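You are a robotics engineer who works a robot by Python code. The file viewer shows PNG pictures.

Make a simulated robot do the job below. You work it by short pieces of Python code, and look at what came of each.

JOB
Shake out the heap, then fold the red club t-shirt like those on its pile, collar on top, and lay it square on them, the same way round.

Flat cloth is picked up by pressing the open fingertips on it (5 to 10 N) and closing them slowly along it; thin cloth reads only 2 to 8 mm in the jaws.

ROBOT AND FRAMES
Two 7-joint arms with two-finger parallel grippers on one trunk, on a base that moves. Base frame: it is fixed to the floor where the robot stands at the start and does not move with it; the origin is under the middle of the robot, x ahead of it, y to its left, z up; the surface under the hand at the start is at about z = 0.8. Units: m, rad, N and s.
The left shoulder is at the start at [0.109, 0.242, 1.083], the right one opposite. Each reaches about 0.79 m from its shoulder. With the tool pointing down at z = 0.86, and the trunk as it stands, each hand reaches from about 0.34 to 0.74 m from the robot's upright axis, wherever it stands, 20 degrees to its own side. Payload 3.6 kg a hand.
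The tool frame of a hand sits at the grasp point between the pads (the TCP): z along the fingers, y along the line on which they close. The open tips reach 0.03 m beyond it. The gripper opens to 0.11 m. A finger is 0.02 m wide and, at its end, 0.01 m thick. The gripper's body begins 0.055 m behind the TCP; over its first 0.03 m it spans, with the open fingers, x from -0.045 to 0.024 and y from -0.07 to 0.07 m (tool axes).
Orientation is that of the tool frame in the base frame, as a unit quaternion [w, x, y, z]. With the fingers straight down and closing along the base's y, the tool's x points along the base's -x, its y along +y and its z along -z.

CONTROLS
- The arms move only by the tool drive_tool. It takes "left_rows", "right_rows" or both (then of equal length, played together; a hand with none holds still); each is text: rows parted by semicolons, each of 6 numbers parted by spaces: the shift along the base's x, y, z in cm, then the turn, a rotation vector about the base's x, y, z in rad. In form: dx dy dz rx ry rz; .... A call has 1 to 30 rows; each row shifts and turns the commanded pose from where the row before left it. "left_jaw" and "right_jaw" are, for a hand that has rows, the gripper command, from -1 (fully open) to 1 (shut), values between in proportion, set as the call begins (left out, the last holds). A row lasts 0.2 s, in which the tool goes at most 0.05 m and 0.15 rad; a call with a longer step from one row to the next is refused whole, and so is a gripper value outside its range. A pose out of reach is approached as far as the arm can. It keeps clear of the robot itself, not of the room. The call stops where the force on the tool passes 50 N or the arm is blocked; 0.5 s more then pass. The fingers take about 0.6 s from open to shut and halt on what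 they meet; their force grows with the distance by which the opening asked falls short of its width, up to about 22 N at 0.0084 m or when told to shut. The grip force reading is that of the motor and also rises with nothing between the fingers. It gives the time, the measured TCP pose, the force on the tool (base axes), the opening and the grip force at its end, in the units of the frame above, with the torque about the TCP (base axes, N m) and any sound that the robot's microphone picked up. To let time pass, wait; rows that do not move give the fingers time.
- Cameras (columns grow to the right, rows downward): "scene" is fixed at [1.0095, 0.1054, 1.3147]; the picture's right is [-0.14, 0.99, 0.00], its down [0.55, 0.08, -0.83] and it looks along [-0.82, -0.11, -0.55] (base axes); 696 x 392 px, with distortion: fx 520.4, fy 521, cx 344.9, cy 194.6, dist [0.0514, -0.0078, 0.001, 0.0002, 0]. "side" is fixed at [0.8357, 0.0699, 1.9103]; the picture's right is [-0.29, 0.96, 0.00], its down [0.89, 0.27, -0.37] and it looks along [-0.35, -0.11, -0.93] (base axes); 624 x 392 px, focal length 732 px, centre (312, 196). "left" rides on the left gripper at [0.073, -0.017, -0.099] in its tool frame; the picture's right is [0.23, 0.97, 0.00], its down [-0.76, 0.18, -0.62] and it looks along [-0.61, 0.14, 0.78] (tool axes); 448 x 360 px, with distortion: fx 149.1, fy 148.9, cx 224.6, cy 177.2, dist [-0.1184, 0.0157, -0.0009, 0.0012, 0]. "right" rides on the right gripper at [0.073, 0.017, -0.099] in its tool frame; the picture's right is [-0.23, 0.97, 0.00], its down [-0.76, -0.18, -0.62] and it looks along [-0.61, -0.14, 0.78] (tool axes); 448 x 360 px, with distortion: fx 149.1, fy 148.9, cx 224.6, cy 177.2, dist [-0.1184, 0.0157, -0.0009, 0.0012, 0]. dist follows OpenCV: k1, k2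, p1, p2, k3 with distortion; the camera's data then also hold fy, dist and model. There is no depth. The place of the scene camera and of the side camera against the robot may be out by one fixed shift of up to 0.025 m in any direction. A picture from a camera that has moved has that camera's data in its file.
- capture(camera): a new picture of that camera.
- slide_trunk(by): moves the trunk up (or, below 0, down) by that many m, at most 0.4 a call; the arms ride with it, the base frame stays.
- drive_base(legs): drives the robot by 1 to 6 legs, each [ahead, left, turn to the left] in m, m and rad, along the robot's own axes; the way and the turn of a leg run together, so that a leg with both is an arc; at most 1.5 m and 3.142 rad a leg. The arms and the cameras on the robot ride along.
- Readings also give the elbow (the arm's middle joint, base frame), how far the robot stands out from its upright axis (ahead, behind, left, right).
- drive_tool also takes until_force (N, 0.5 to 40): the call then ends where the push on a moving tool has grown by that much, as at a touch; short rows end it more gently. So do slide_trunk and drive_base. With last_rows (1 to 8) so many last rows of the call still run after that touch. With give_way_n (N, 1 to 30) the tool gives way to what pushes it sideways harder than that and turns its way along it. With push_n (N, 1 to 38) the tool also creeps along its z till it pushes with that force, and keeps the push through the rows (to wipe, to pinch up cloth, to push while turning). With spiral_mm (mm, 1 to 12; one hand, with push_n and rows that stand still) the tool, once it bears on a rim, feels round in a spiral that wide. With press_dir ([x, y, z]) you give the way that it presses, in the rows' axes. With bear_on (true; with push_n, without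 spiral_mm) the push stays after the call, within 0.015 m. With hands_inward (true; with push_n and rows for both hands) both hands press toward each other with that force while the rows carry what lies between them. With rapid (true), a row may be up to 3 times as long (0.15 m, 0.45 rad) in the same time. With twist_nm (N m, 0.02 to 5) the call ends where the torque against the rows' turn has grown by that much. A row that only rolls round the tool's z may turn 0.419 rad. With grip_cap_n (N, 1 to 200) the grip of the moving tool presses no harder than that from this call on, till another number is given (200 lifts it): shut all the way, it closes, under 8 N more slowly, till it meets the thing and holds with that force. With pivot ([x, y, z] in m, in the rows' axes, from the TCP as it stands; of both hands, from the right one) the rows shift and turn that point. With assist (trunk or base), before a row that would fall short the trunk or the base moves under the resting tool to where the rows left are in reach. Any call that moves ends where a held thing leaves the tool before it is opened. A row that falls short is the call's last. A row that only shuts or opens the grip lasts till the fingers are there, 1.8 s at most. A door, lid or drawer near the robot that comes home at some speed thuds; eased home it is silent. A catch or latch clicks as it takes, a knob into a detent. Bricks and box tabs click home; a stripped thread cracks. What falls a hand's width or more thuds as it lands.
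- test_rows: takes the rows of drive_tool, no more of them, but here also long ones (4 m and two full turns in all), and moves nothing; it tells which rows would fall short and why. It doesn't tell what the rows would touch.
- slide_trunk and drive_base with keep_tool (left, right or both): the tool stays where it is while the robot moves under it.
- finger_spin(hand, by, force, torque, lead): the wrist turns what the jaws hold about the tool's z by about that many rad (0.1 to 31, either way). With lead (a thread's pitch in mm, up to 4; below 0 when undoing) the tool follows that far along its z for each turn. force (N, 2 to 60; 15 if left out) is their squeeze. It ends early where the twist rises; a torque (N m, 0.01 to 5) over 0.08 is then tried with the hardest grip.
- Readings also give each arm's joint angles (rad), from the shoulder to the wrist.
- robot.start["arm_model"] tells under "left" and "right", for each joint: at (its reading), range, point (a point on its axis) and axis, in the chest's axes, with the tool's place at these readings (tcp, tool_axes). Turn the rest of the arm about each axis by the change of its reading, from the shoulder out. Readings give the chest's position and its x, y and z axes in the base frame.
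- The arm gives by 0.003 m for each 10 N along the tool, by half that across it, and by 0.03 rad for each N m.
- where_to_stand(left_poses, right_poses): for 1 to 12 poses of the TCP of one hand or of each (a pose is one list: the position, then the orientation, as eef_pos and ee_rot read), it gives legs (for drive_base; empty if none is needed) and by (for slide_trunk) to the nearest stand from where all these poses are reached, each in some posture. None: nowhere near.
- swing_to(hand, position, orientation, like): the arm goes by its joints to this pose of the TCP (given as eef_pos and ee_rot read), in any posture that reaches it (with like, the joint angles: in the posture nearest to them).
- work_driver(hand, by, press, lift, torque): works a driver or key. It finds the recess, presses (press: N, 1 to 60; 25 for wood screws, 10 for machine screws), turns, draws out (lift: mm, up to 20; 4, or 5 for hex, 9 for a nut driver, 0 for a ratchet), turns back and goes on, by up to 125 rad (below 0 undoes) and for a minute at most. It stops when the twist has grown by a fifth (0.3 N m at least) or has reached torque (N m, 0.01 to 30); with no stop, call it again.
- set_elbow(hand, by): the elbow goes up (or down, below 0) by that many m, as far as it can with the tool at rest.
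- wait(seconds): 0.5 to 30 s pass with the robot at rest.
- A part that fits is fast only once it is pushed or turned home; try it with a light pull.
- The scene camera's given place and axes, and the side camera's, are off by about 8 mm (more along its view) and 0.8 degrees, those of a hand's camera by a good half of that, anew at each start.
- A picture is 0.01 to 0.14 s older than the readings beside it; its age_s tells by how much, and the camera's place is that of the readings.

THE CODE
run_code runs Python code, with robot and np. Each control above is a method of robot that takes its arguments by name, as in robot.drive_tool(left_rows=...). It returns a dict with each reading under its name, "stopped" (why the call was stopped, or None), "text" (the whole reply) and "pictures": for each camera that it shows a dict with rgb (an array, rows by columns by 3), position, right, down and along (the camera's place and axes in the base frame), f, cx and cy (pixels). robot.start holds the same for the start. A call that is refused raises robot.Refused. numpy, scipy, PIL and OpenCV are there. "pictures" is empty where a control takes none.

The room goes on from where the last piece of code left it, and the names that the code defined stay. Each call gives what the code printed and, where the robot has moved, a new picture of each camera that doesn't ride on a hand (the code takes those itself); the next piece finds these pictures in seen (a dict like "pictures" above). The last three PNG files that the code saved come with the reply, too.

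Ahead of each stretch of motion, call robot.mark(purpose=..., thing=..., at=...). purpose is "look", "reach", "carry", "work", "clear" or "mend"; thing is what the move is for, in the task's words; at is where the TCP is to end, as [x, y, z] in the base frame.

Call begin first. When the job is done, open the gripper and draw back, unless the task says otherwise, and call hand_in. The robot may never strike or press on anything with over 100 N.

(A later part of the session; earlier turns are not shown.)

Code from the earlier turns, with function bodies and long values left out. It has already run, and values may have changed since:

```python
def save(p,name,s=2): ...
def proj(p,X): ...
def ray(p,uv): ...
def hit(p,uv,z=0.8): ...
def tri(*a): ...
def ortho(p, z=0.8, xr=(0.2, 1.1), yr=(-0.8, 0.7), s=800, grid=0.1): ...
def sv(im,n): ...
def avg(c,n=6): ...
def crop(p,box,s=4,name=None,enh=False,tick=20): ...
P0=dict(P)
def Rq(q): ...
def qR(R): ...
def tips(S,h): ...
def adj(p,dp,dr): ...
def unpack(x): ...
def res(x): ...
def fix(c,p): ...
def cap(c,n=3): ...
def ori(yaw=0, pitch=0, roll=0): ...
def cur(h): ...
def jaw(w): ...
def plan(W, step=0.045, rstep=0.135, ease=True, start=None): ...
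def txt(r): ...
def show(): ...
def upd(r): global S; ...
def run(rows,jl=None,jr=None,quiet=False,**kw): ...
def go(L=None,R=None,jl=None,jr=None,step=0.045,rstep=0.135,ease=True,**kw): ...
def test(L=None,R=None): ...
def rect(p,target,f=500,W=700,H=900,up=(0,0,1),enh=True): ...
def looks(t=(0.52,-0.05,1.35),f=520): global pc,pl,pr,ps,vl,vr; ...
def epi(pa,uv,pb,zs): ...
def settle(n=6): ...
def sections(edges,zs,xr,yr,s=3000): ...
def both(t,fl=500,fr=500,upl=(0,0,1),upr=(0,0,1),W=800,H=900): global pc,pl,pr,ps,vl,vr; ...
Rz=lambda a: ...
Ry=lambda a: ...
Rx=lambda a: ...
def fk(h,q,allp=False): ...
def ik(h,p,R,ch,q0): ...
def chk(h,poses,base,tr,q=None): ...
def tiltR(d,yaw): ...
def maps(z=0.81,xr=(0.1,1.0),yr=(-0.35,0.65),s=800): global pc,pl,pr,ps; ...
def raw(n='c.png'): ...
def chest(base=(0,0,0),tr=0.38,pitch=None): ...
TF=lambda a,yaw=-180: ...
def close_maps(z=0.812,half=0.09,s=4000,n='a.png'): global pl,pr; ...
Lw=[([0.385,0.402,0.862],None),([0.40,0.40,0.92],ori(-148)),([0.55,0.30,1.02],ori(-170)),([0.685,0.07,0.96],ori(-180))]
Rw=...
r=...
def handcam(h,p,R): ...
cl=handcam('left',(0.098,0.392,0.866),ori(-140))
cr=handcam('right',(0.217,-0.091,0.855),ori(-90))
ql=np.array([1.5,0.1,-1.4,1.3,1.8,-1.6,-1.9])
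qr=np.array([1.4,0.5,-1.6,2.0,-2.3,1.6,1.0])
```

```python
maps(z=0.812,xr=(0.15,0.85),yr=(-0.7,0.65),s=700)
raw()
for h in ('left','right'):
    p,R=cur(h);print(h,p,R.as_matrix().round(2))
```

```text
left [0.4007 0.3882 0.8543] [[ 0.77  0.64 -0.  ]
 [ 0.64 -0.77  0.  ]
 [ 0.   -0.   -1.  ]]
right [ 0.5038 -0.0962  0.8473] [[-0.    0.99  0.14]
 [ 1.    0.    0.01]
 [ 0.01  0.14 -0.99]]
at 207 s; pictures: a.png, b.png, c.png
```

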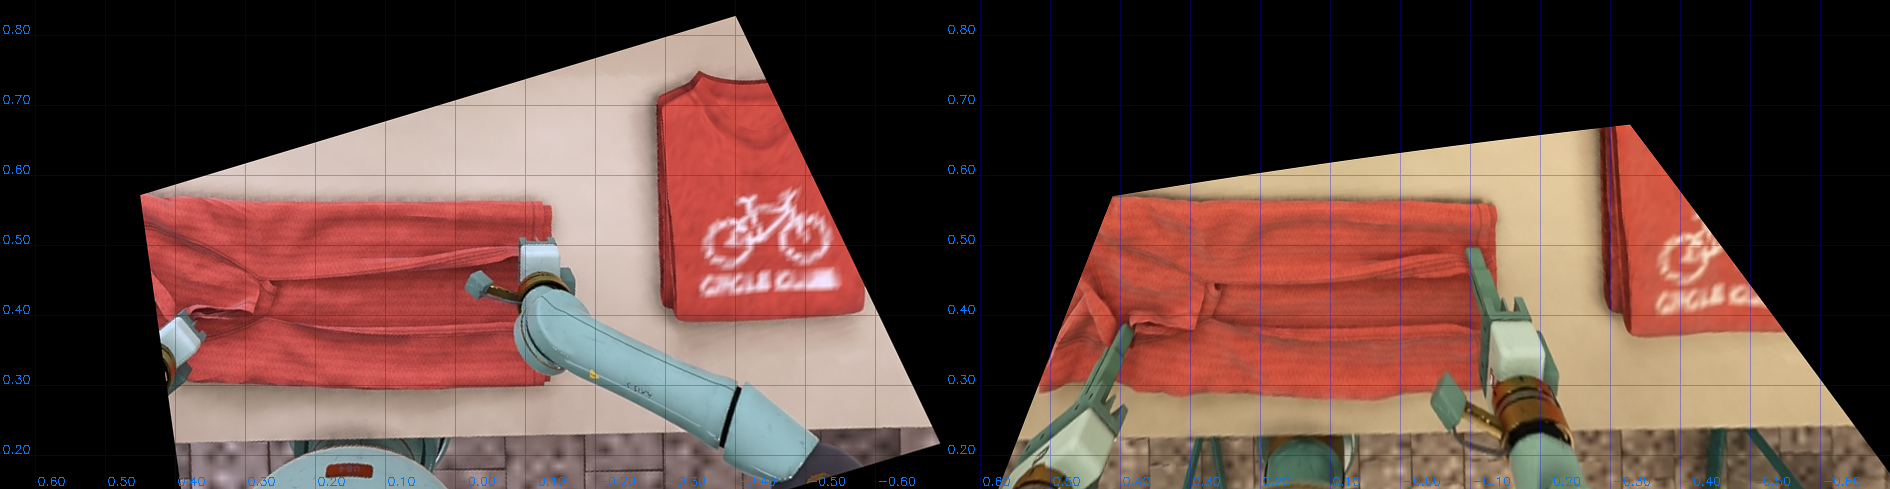

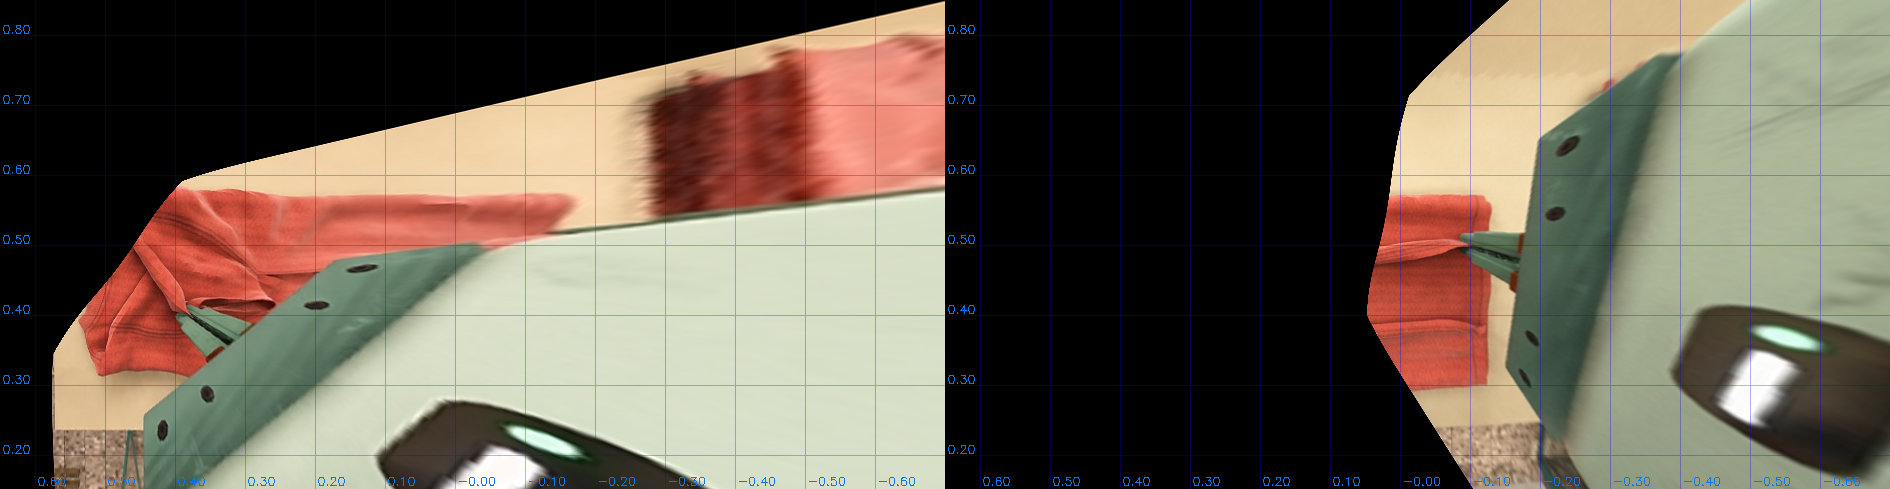

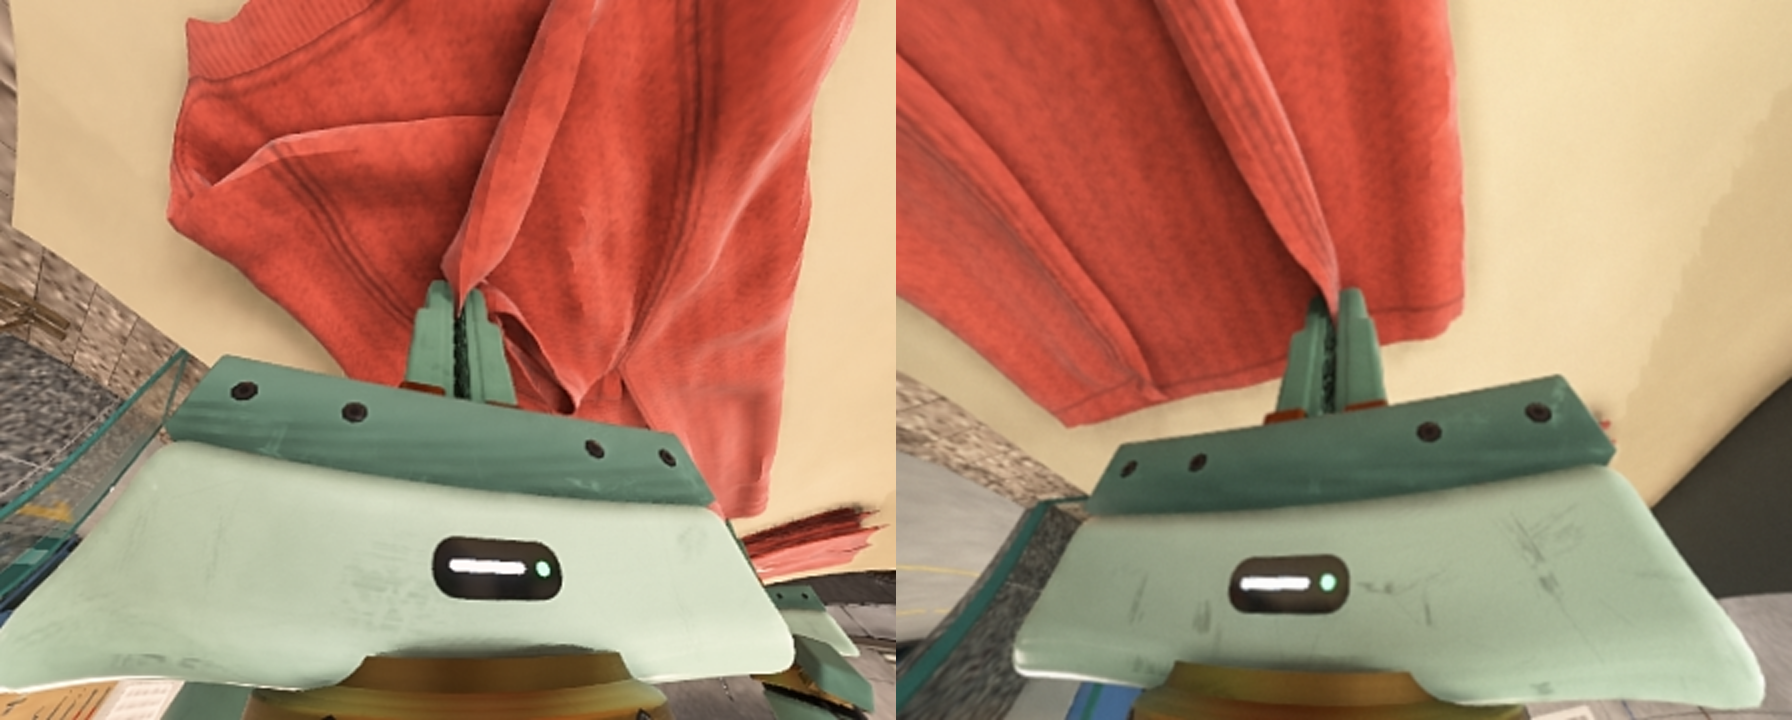

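```python
R180=ori(-180)
Lw=[((0.385,0.402,0.862),None),((0.385,0.40,0.905),None),((0.52,0.27,0.95),ori(-165)),((0.615,0.135,0.93),R180)]
Rw=[((0.482,-0.096,0.855),None),((0.47,-0.09,0.90),None),((0.44,0.0,0.94),ori(-140)),((0.43,0.135,0.93),R180)]
r=test(L=Lw,R=Rw)
print(chk('left',[((0.525,-0.115,0.836),R180)],(0.02,-0.09,0),0.14))
print(chk('right',[((0.34,-0.115,0.836),R180)],(0.02,-0.09,0),0.14))
```

```text
every row is in reach
left [ 0.52 -0.12  0.84] err 0.000 0.00 [ 1.18 -0.03 -1.42  0.99  1.59 -1.72 -1.6 ] el [0.35 0.11 1.08]
[ 1.1822834  -0.03231522 -1.41697984  0.98931377  1.58699762 -1.72020351
 -1.59657476]
right [ 0.34 -0.12  0.84] err 0.000 0.00 [ 1.19  0.31 -1.74  1.92 -2.67  1.75  1.14] el [ 0.35 -0.4   1.08]
[ 1.18792783  0.31198194 -1.73839831  1.91738284 -2.66500832  1.74560348
  1.14265031]
at 207 s; pictures: scene, side
```

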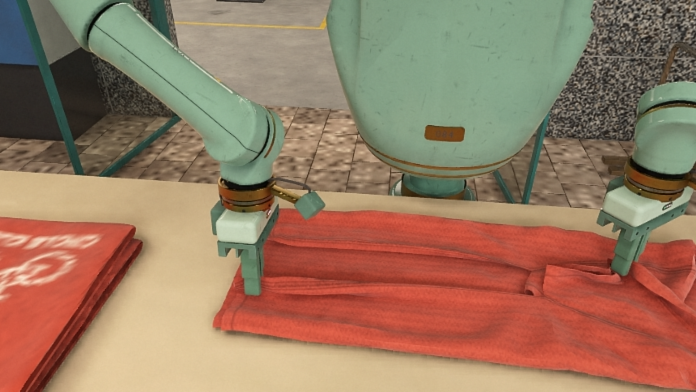

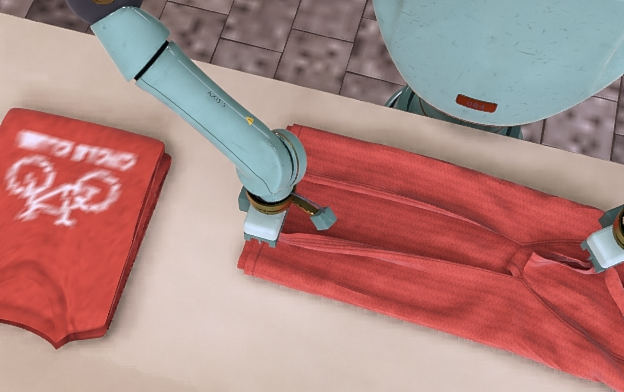

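```python
Lw=[((0.385,0.402,0.862),None),((0.385,0.40,0.905),None),((0.52,0.27,0.95),ori(-165)),((0.615,0.125,0.92),R180)]
Rw=[((0.482,-0.096,0.855),None),((0.47,-0.097,0.895),None),((0.40,-0.10,0.92),ori(-140)),((0.345,-0.107,0.92),R180)]
r=test(L=Lw,R=Rw)
q=chk('right',[(p,R if R is not None else cur('right')[1]) for p,R in Rw],(0.11,0.142,0),0.14)
for b in [(0.08,0.06,0),(0.05,-0.02,0),(0.02,-0.09,0)]:
    q=chk('right',[Rw[-1]],b,0.14,q)
```

```text
right hand would fall short: row 11, 12, 13, 14, 15 (row 11: joint 4 at its end (1 is at the shoulder); short by 0.003 m and 0.017 rad; the last pose is in reach with the trunk moved by 0.05 m; with assist the robot looks for a place from which the rows are in reach)
right [ 0.48 -0.1   0.86] err 0.000 0.00 [ 1.63  0.9  -2.19  2.14 -2.49  1.19 -0.45] el [ 0.38 -0.33  1.2 ]
right [ 0.47 -0.1   0.9 ] err 0.000 0.00 [ 1.74  0.96 -2.19  2.26 -2.45  1.28 -0.48] el [ 0.37 -0.34  1.22]
right [ 0.4  -0.1   0.92] err 0.000 0.00 [ 1.66  1.09 -2.07  2.46 -2.42  1.5   0.3 ] el [ 0.34 -0.36  1.21]
right [ 0.34 -0.11  0.92] err 0.022 0.09 [ 1.63  1.14 -2.11  2.49 -2.41  1.5   0.98] el [ 0.32 -0.37  1.2 ]
right [ 0.34 -0.11  0.92] err 0.000 0.00 [ 1.57  0.79 -1.99  2.49 -2.5   1.61  1.29] el [ 0.38 -0.38  1.19]
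right [ 0.34 -0.11  0.92] err 0.000 0.00 [ 1.54  0.49 -1.87  2.28 -2.41  1.65  1.34] el [ 0.39 -0.39  1.17]
right [ 0.34 -0.11  0.92] err 0.000 0.00 [ 1.52  0.27 -1.81  2.03 -2.34  1.67  1.3 ] el [ 0.38 -0.39  1.17]
at 207 s; pictures: scene, side
```

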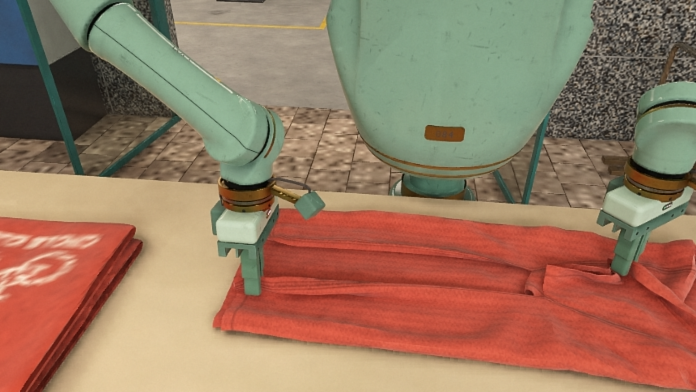

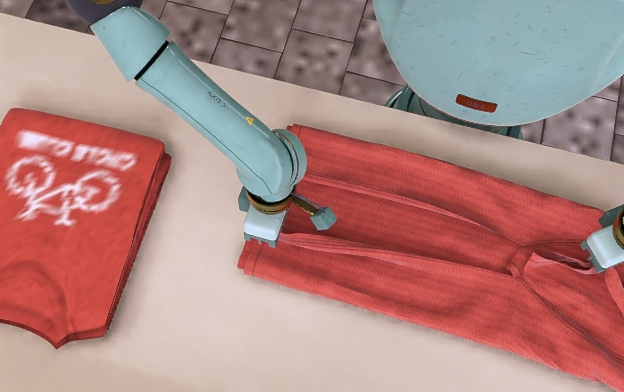

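```python
robot.mark(purpose="clear",thing="far side of the red club t-shirt",at=[0.42,0.37,0.96])
Lw=[((0.385,0.402,0.862),None),((0.388,0.40,0.905),None),((0.43,0.36,0.96),ori(-152))]
Rw=[((0.482,-0.096,0.855),None),((0.47,-0.097,0.895),None),((0.44,-0.10,0.93),ori(-115))]
rows=plan({'left':Lw,'right':Rw},0.035,0.12)
rows={h:np.vstack([np.zeros((2,6)),v]) for h,v in rows.items()}
run(rows,jaw(0.04),jaw(0.04))
settle()
maps(z=0.812,xr=(0.15,0.85),yr=(-0.35,0.65),s=900)
raw()
```

```text
left [0.43  0.36  0.959] F [-0.5 -0.5  0. ] w 0.0397 g 0.0 j [ 1.3   1.02 -1.46  2.4   1.89 -1.91 -0.66]
right [ 0.44 -0.1   0.93] F [-0.5 -0.1 -0.2] w 0.0403 g 0.0 j [ 1.78  1.03 -2.11  2.34 -2.28  1.44 -0.2 ]
t 209.9 stopped None chest [0.1513, 0.1443, 1.2274]
moving px 0
at 210 s; pictures: scene, side, a.png, b.png, c.png
```

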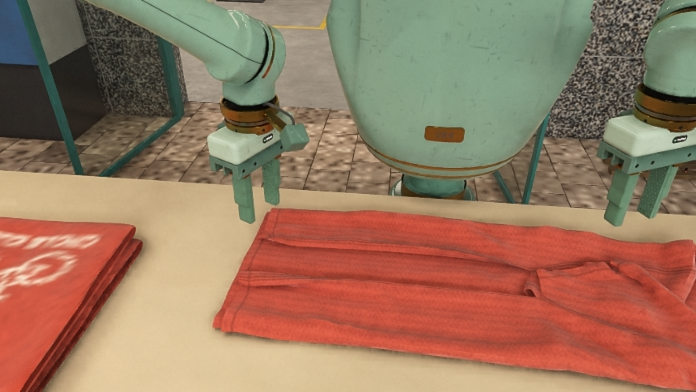

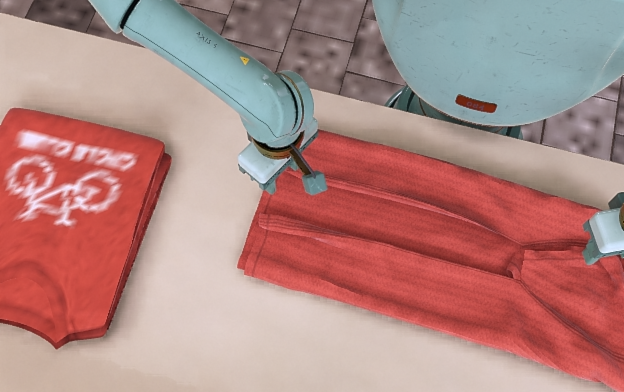

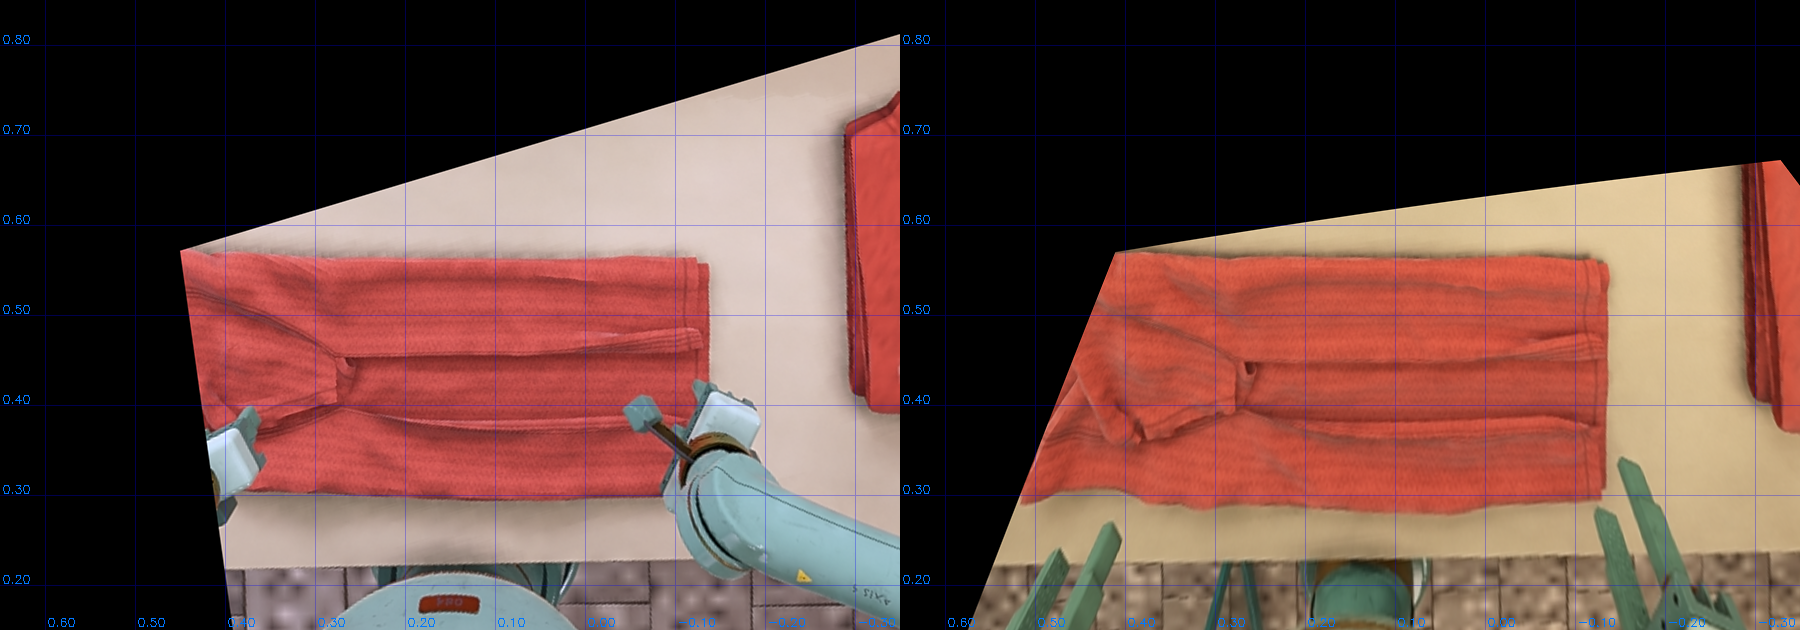

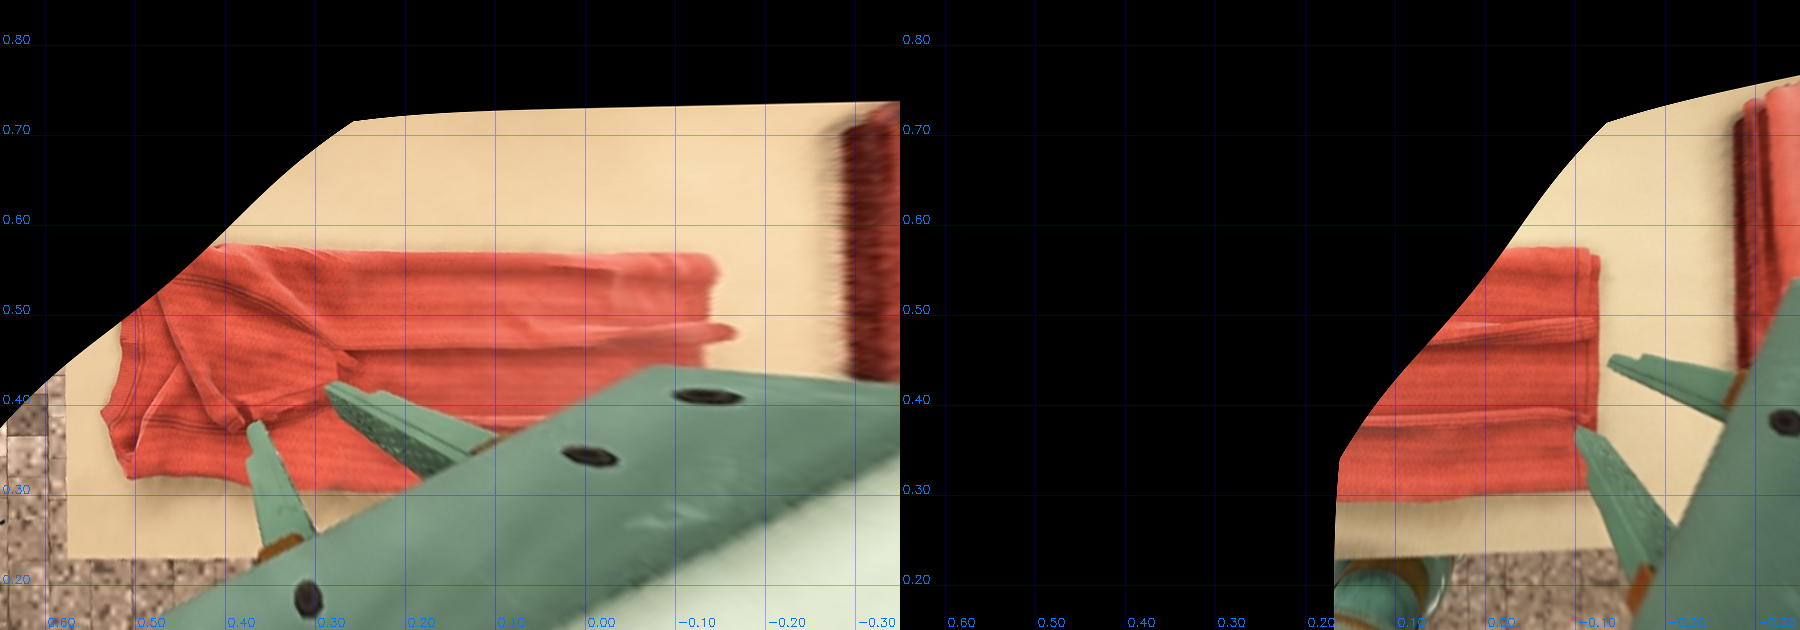

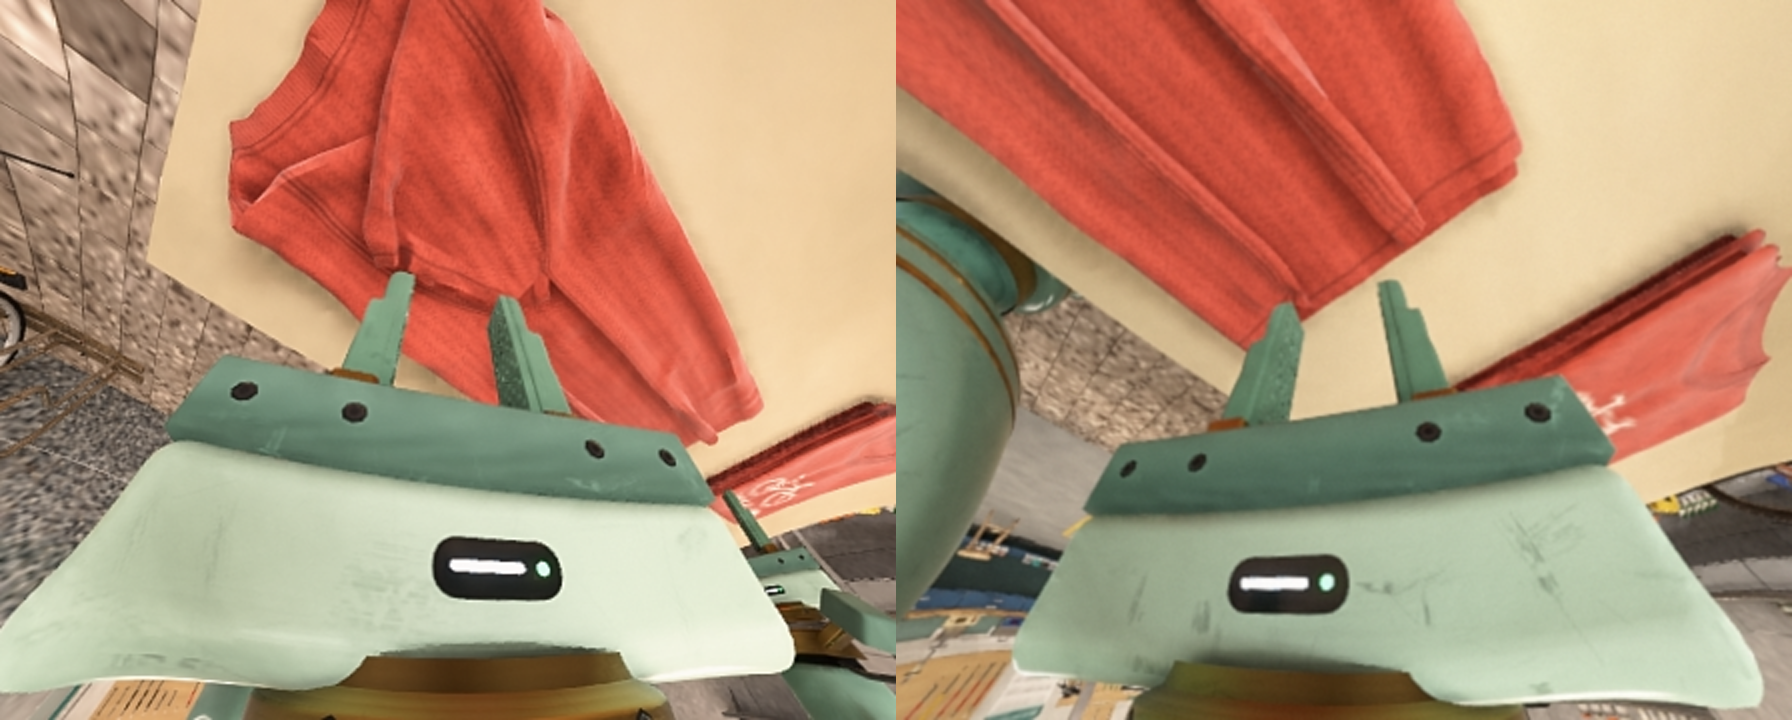

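```python
robot.mark(purpose="reach",thing="hem of the red club t-shirt",at=[0.525,-0.115,0.836])
Lw=[((0.53,0.25,0.95),ori(-168)),((0.615,0.125,0.92),R180)]
Rw=[((0.415,-0.103,0.925),ori(-140)),((0.395,-0.107,0.915),ori(-165))]
r=test(L=Lw,R=Rw)
if 'every row' in r['text']:
    go(L=Lw,R=Rw,jl=jaw(0.05),jr=jaw(0.05))
    maps(z=0.812,xr=(0.15,0.85),yr=(-0.35,0.65),s=900)
    r=upd(robot.drive_base(legs=[[-0.09,-0.232,0]],keep_tool='right'));print(r['text'][:600]);show()
```

```text
every row is in reach
left [0.614 0.124 0.919] F [-0.6  0.1  0. ] w 0.0496 g 0.1 j [ 1.31  0.05 -1.39  1.2   1.79 -1.92 -1.4 ]
right [ 0.394 -0.106  0.915] F [-0.3  0.2 -0.2] w 0.0504 g 0.0 j [ 1.6   1.14 -2.02  2.47 -2.46  1.52  0.7 ]
t 211.9 stopped None chest [0.151, 0.1444, 1.2285]
time_s: 220.1
left_eef_pos: [0.5272, -0.1119, 0.9189]
left_ee_rot: [0.003, 1.0, 0.001, -0.001]
left_contact_force: [1.7, 1.2, -1.0]
left_torque: [-0.12, 0.11, -0.06]
left_grip_width: 0.0496
left_grip_force: 0.0
left_joint angles: [1.311, 0.054, -1.388, 1.208, 1.792, -1.918, -1.405]
left_elbow: [0.3761, 0.137, 1.118]
right_eef_pos: [0.3971, -0.1123, 0.9156]
right_ee_rot: [-0.002, 0.992, 0.129, 0.004]
right_contact_force: [-2.3, -1.3, 0.8]
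right_torque: [0.13, -0.33, -0.08]
right_grip_width: 0.0504
right_grip_force: 0.0
right_joint angles: [1.522, 0.283, -1.792, 1.878, -2.299, 1.63, 0.892]
right
left [ 0.527 -0.112  0.919] F [ 1.7  1.2 -1. ] w 0.0496 g 0.0 j [ 1.31  0.05 -1.39  1.21  1.79 -1.92 -1.4 ]
right [ 0.397 -0.112  0.916] F [-2.3 -1.3  0.8] w 0.0504 g 0.0 j [ 1.52  0.28 -1.79  1.88 -2.3   1.63  0.89]
t 220.1 stopped None chest [0.0635, -0.0942, 1.2284]
at 220 s; pictures: scene, side, a.png, b.png
```

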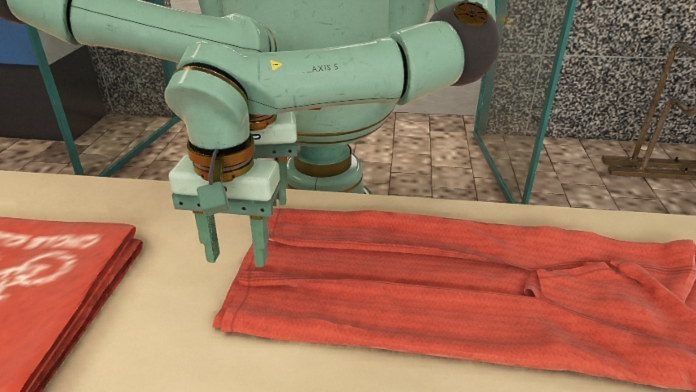

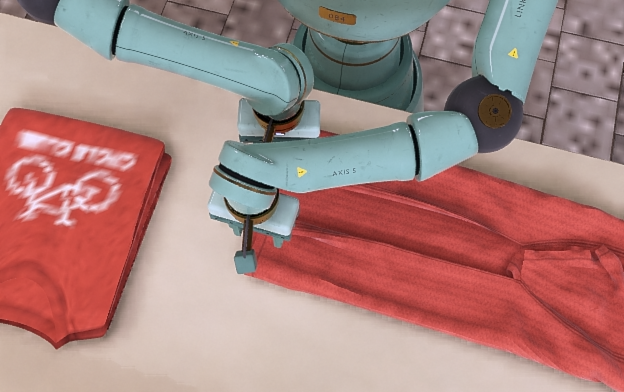

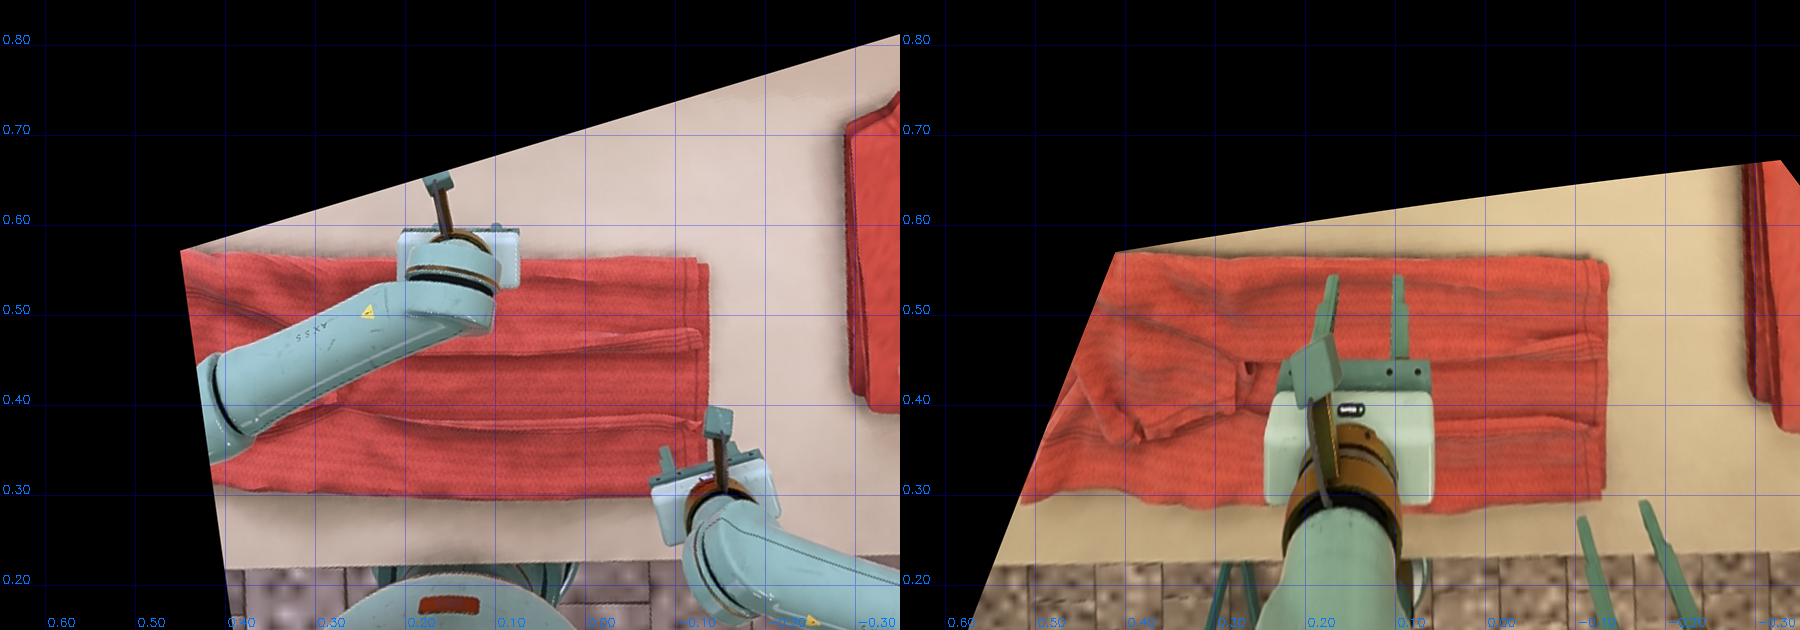

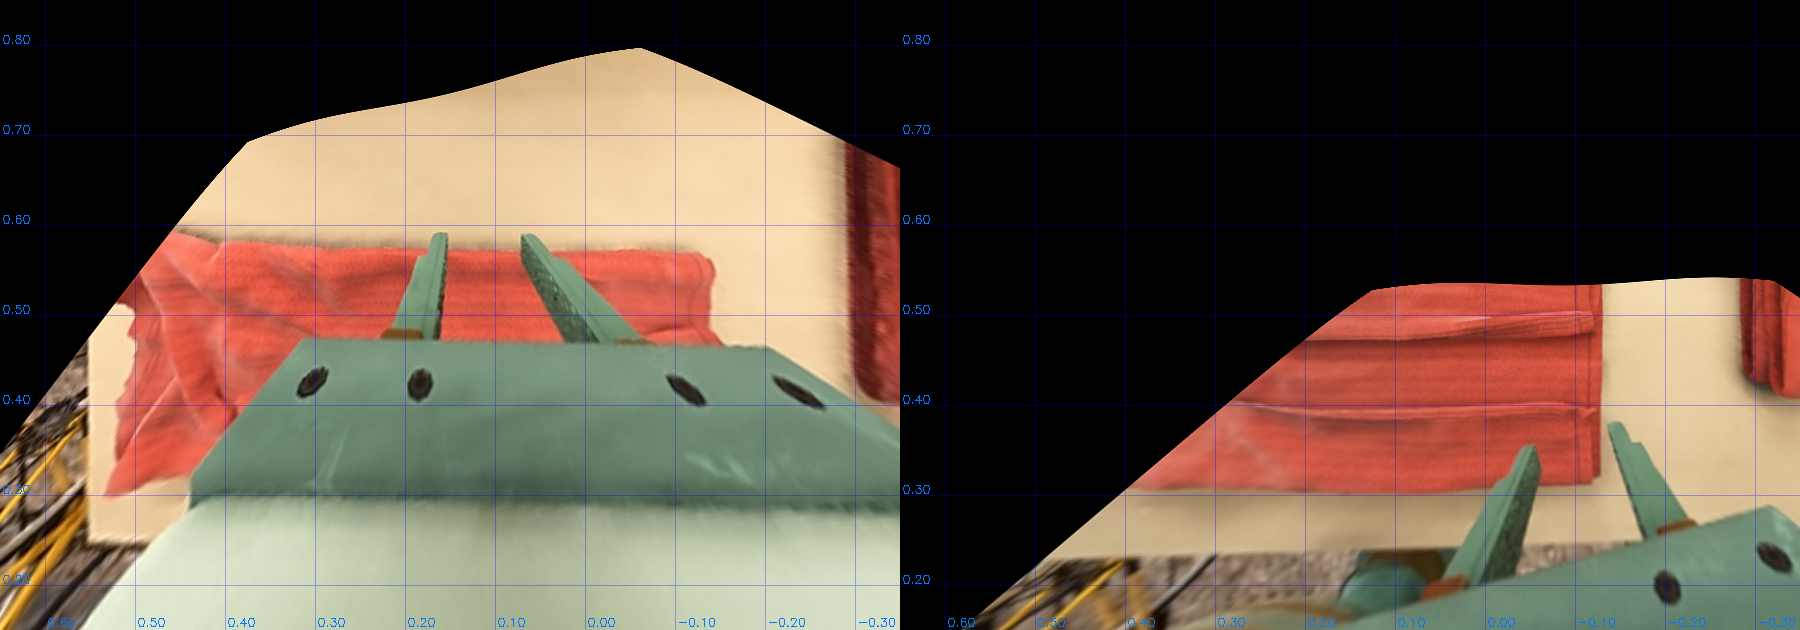

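```python
pl=cap('left',4);pr=cap('right',4);ps=cap('side')
xr=(0.26,0.62);yr=(-0.2,0.0)
sv(np.hstack([ortho(p,0.810,xr,yr,2500,0.02) for p in (pl,pr,ps)]),'a.png')
raw()
```

```text
at 220 s; pictures: a.png, c.png
```

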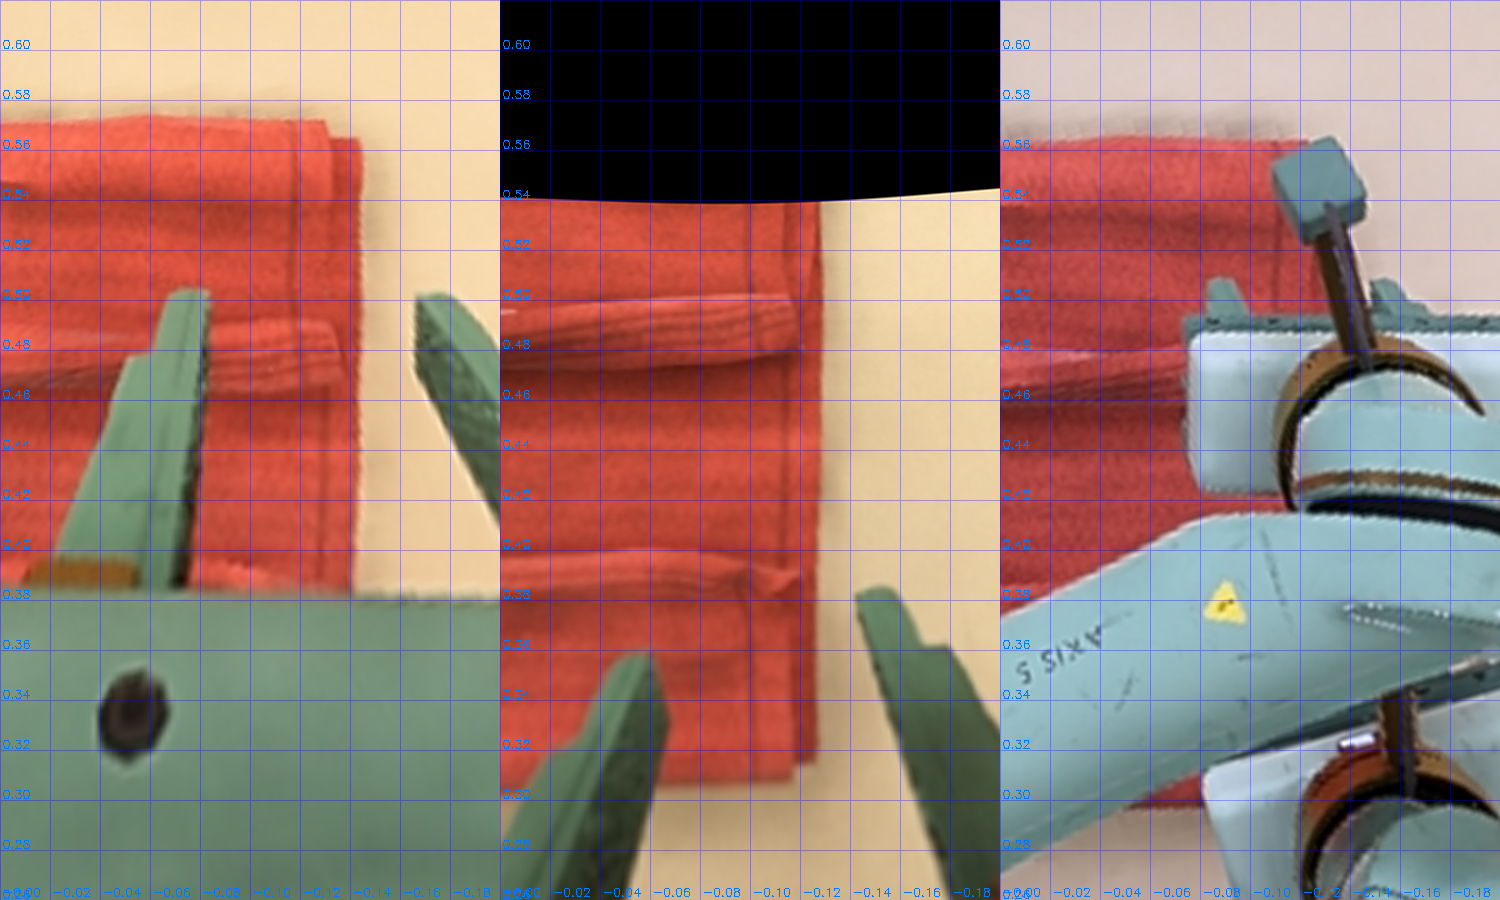

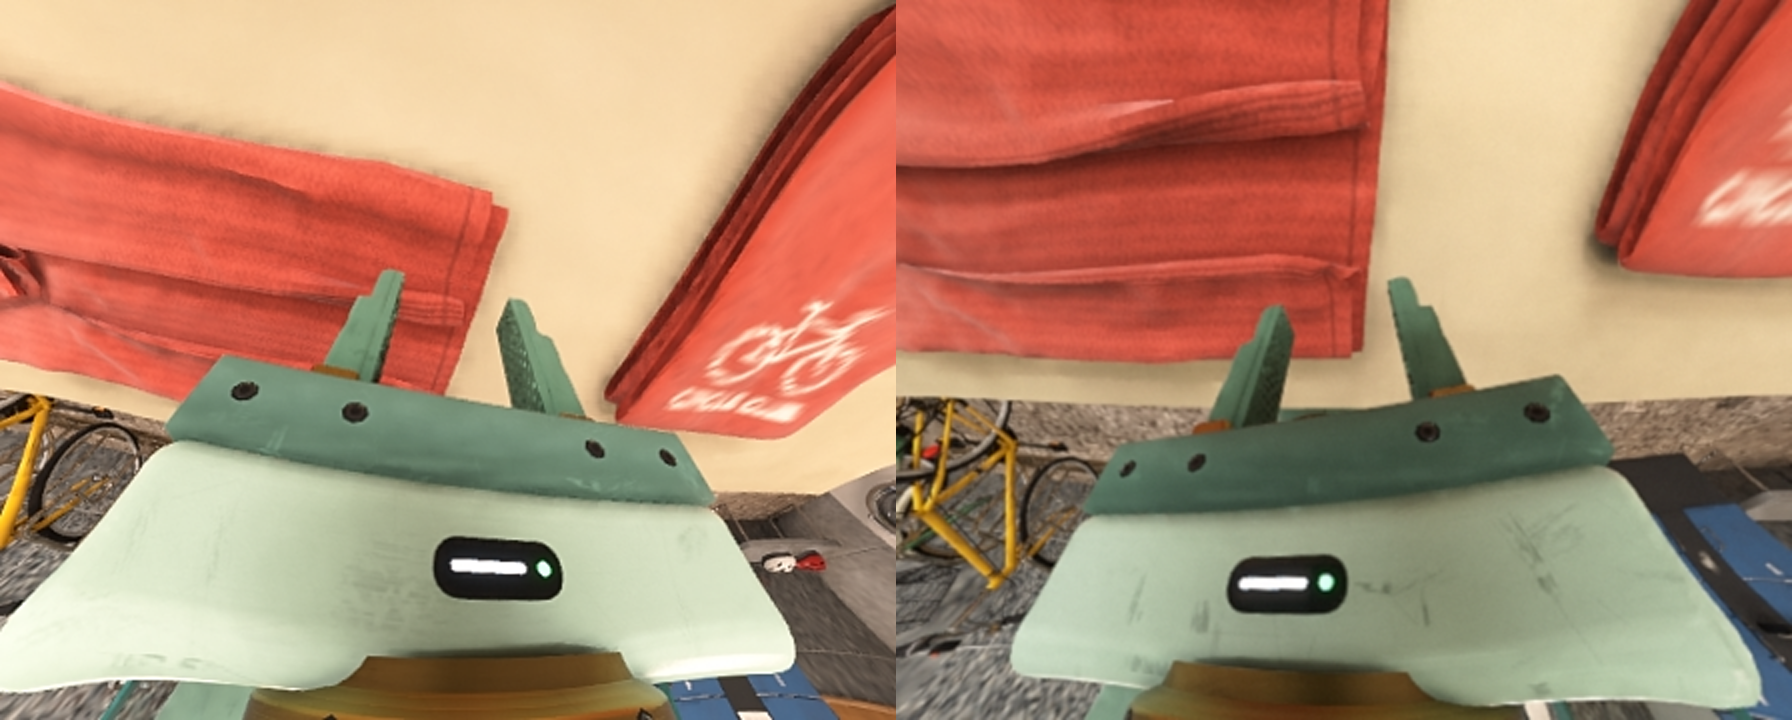

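```python
Lw=[((0.533,-0.119,0.885),R180),((0.535,-0.120,0.852),R180)]
Rw=[((0.352,-0.106,0.885),R180),((0.345,-0.105,0.854),R180)]
r=test(L=Lw,R=Rw)
if 'every row' in r['text']:
    go(L=Lw,R=Rw,step=0.03)
    close_maps(0.810);raw()
```

```text
every row is in reach
left [ 0.535 -0.119  0.852] F [-0.3  0.   0.2] w 0.0496 g 0.0 j [ 1.21 -0.04 -1.4   0.99  1.61 -1.76 -1.58]
right [ 0.345 -0.104  0.854] F [-0.4  0.3  0.2] w 0.0504 g 0.1 j [ 1.34  0.25 -1.85  1.92 -2.5   1.63  1.28]
t 221.7 stopped None chest [0.0638, -0.0933, 1.2285]
at 222 s; pictures: scene, side, a.png, c.png
```

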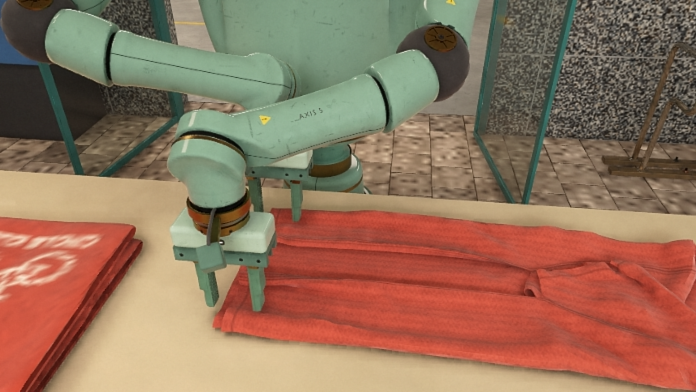

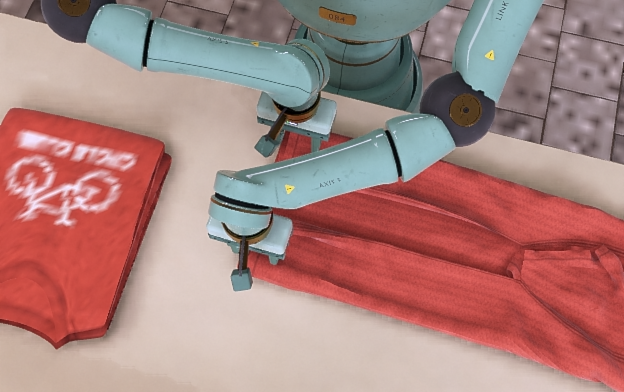

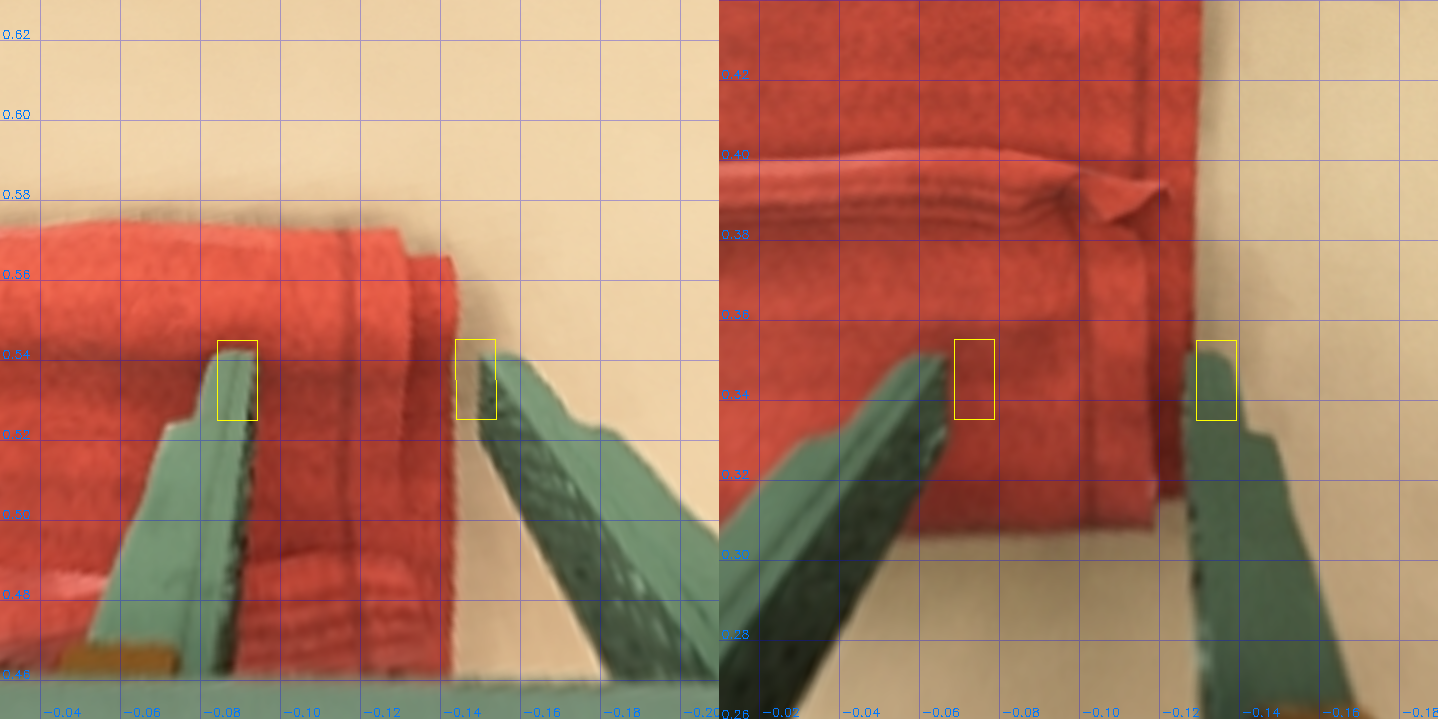

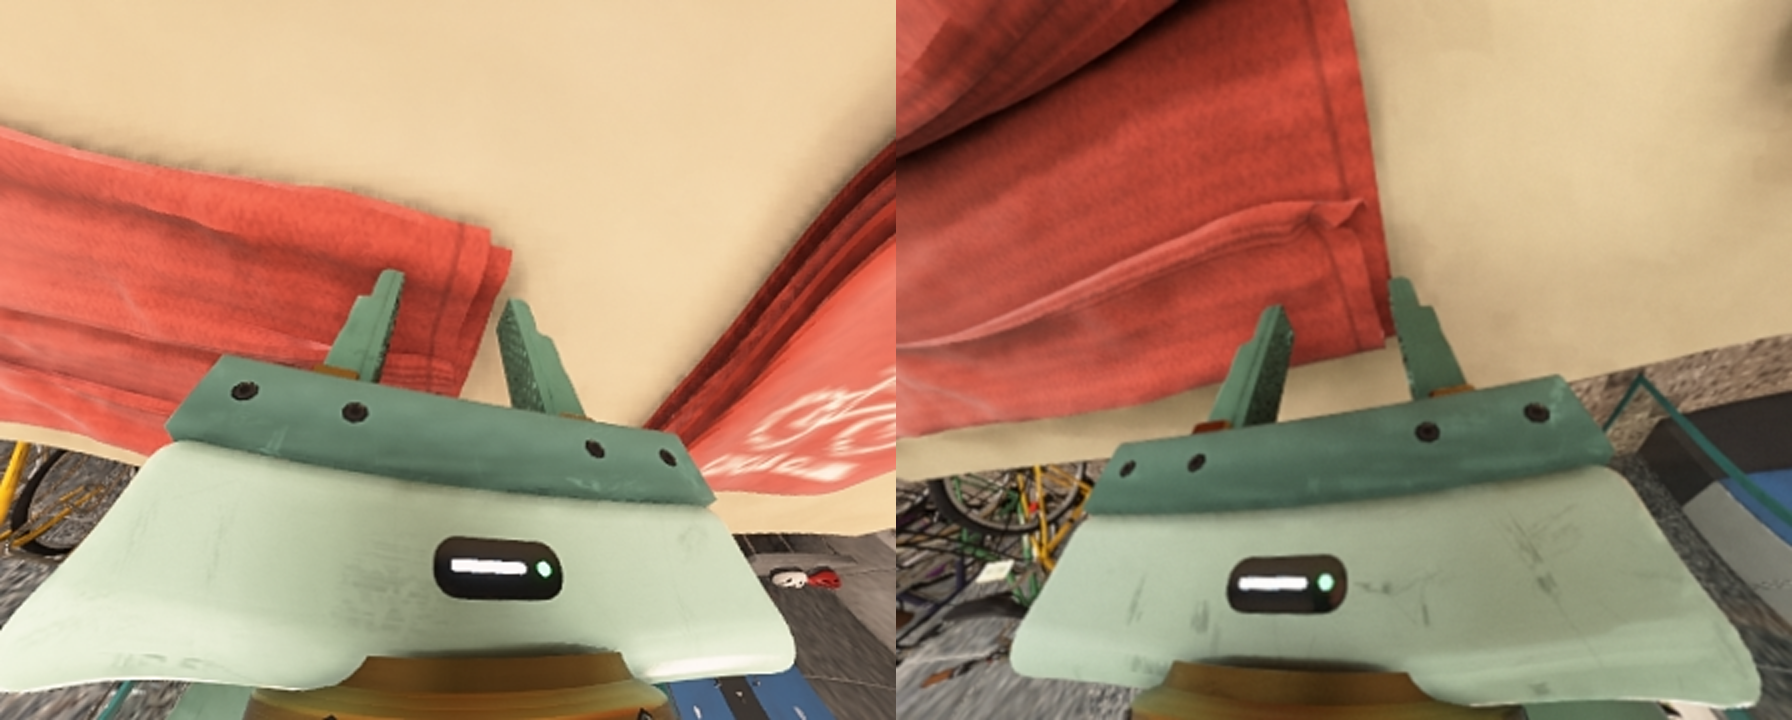

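```python
Rg=Rx(2.5)*R180
print(Rg.apply([0,1,0]),Rg.apply([0,0,1]))
go(L=[((0.535,-0.1215,0.840),Rg)],R=[((0.345,-0.1115,0.842),Rg)],step=0.012)
Z=lambda n:{'left':np.zeros((n,6)),'right':np.zeros((n,6))}
run(Z(4),push_n=6)
print(cur('left')[0],cur('right')[0])
close_maps(0.806,n='b.png')
```

```text
[ 1.22464680e-16 -9.99048222e-01 -4.36193874e-02] [ 3.85185989e-34  4.36193874e-02 -9.99048222e-01]
left [ 0.535 -0.122  0.84 ] F [-0.5 -0.2  0. ] w 0.0496 g 0.1 j [ 1.2  -0.09 -1.41  0.9   1.59 -1.74 -1.62]
right [ 0.345 -0.112  0.842] F [-0.6  0.2  0.1] w 0.0504 g 0.1 j [ 1.31  0.29 -1.85  1.92 -2.52  1.57  1.28]
t 222.6 stopped None chest [0.0638, -0.0934, 1.2284]
left [ 0.535 -0.122  0.834] F [ 0.6 -0.1  6. ] w 0.0498 g 0.1 j [ 1.19 -0.1  -1.42  0.88  1.58 -1.73 -1.64]
right [ 0.345 -0.112  0.836] F [ 0.2 -0.7  6.3] w 0.0502 g 0.0 j [ 1.3   0.29 -1.86  1.91 -2.53  1.56  1.28]
t 224.0 stopped None chest [0.0632, -0.0933, 1.2285]
[ 0.5349 -0.122   0.8335] [ 0.3453 -0.1115  0.8362]
at 224 s; pictures: scene, side, b.png
```

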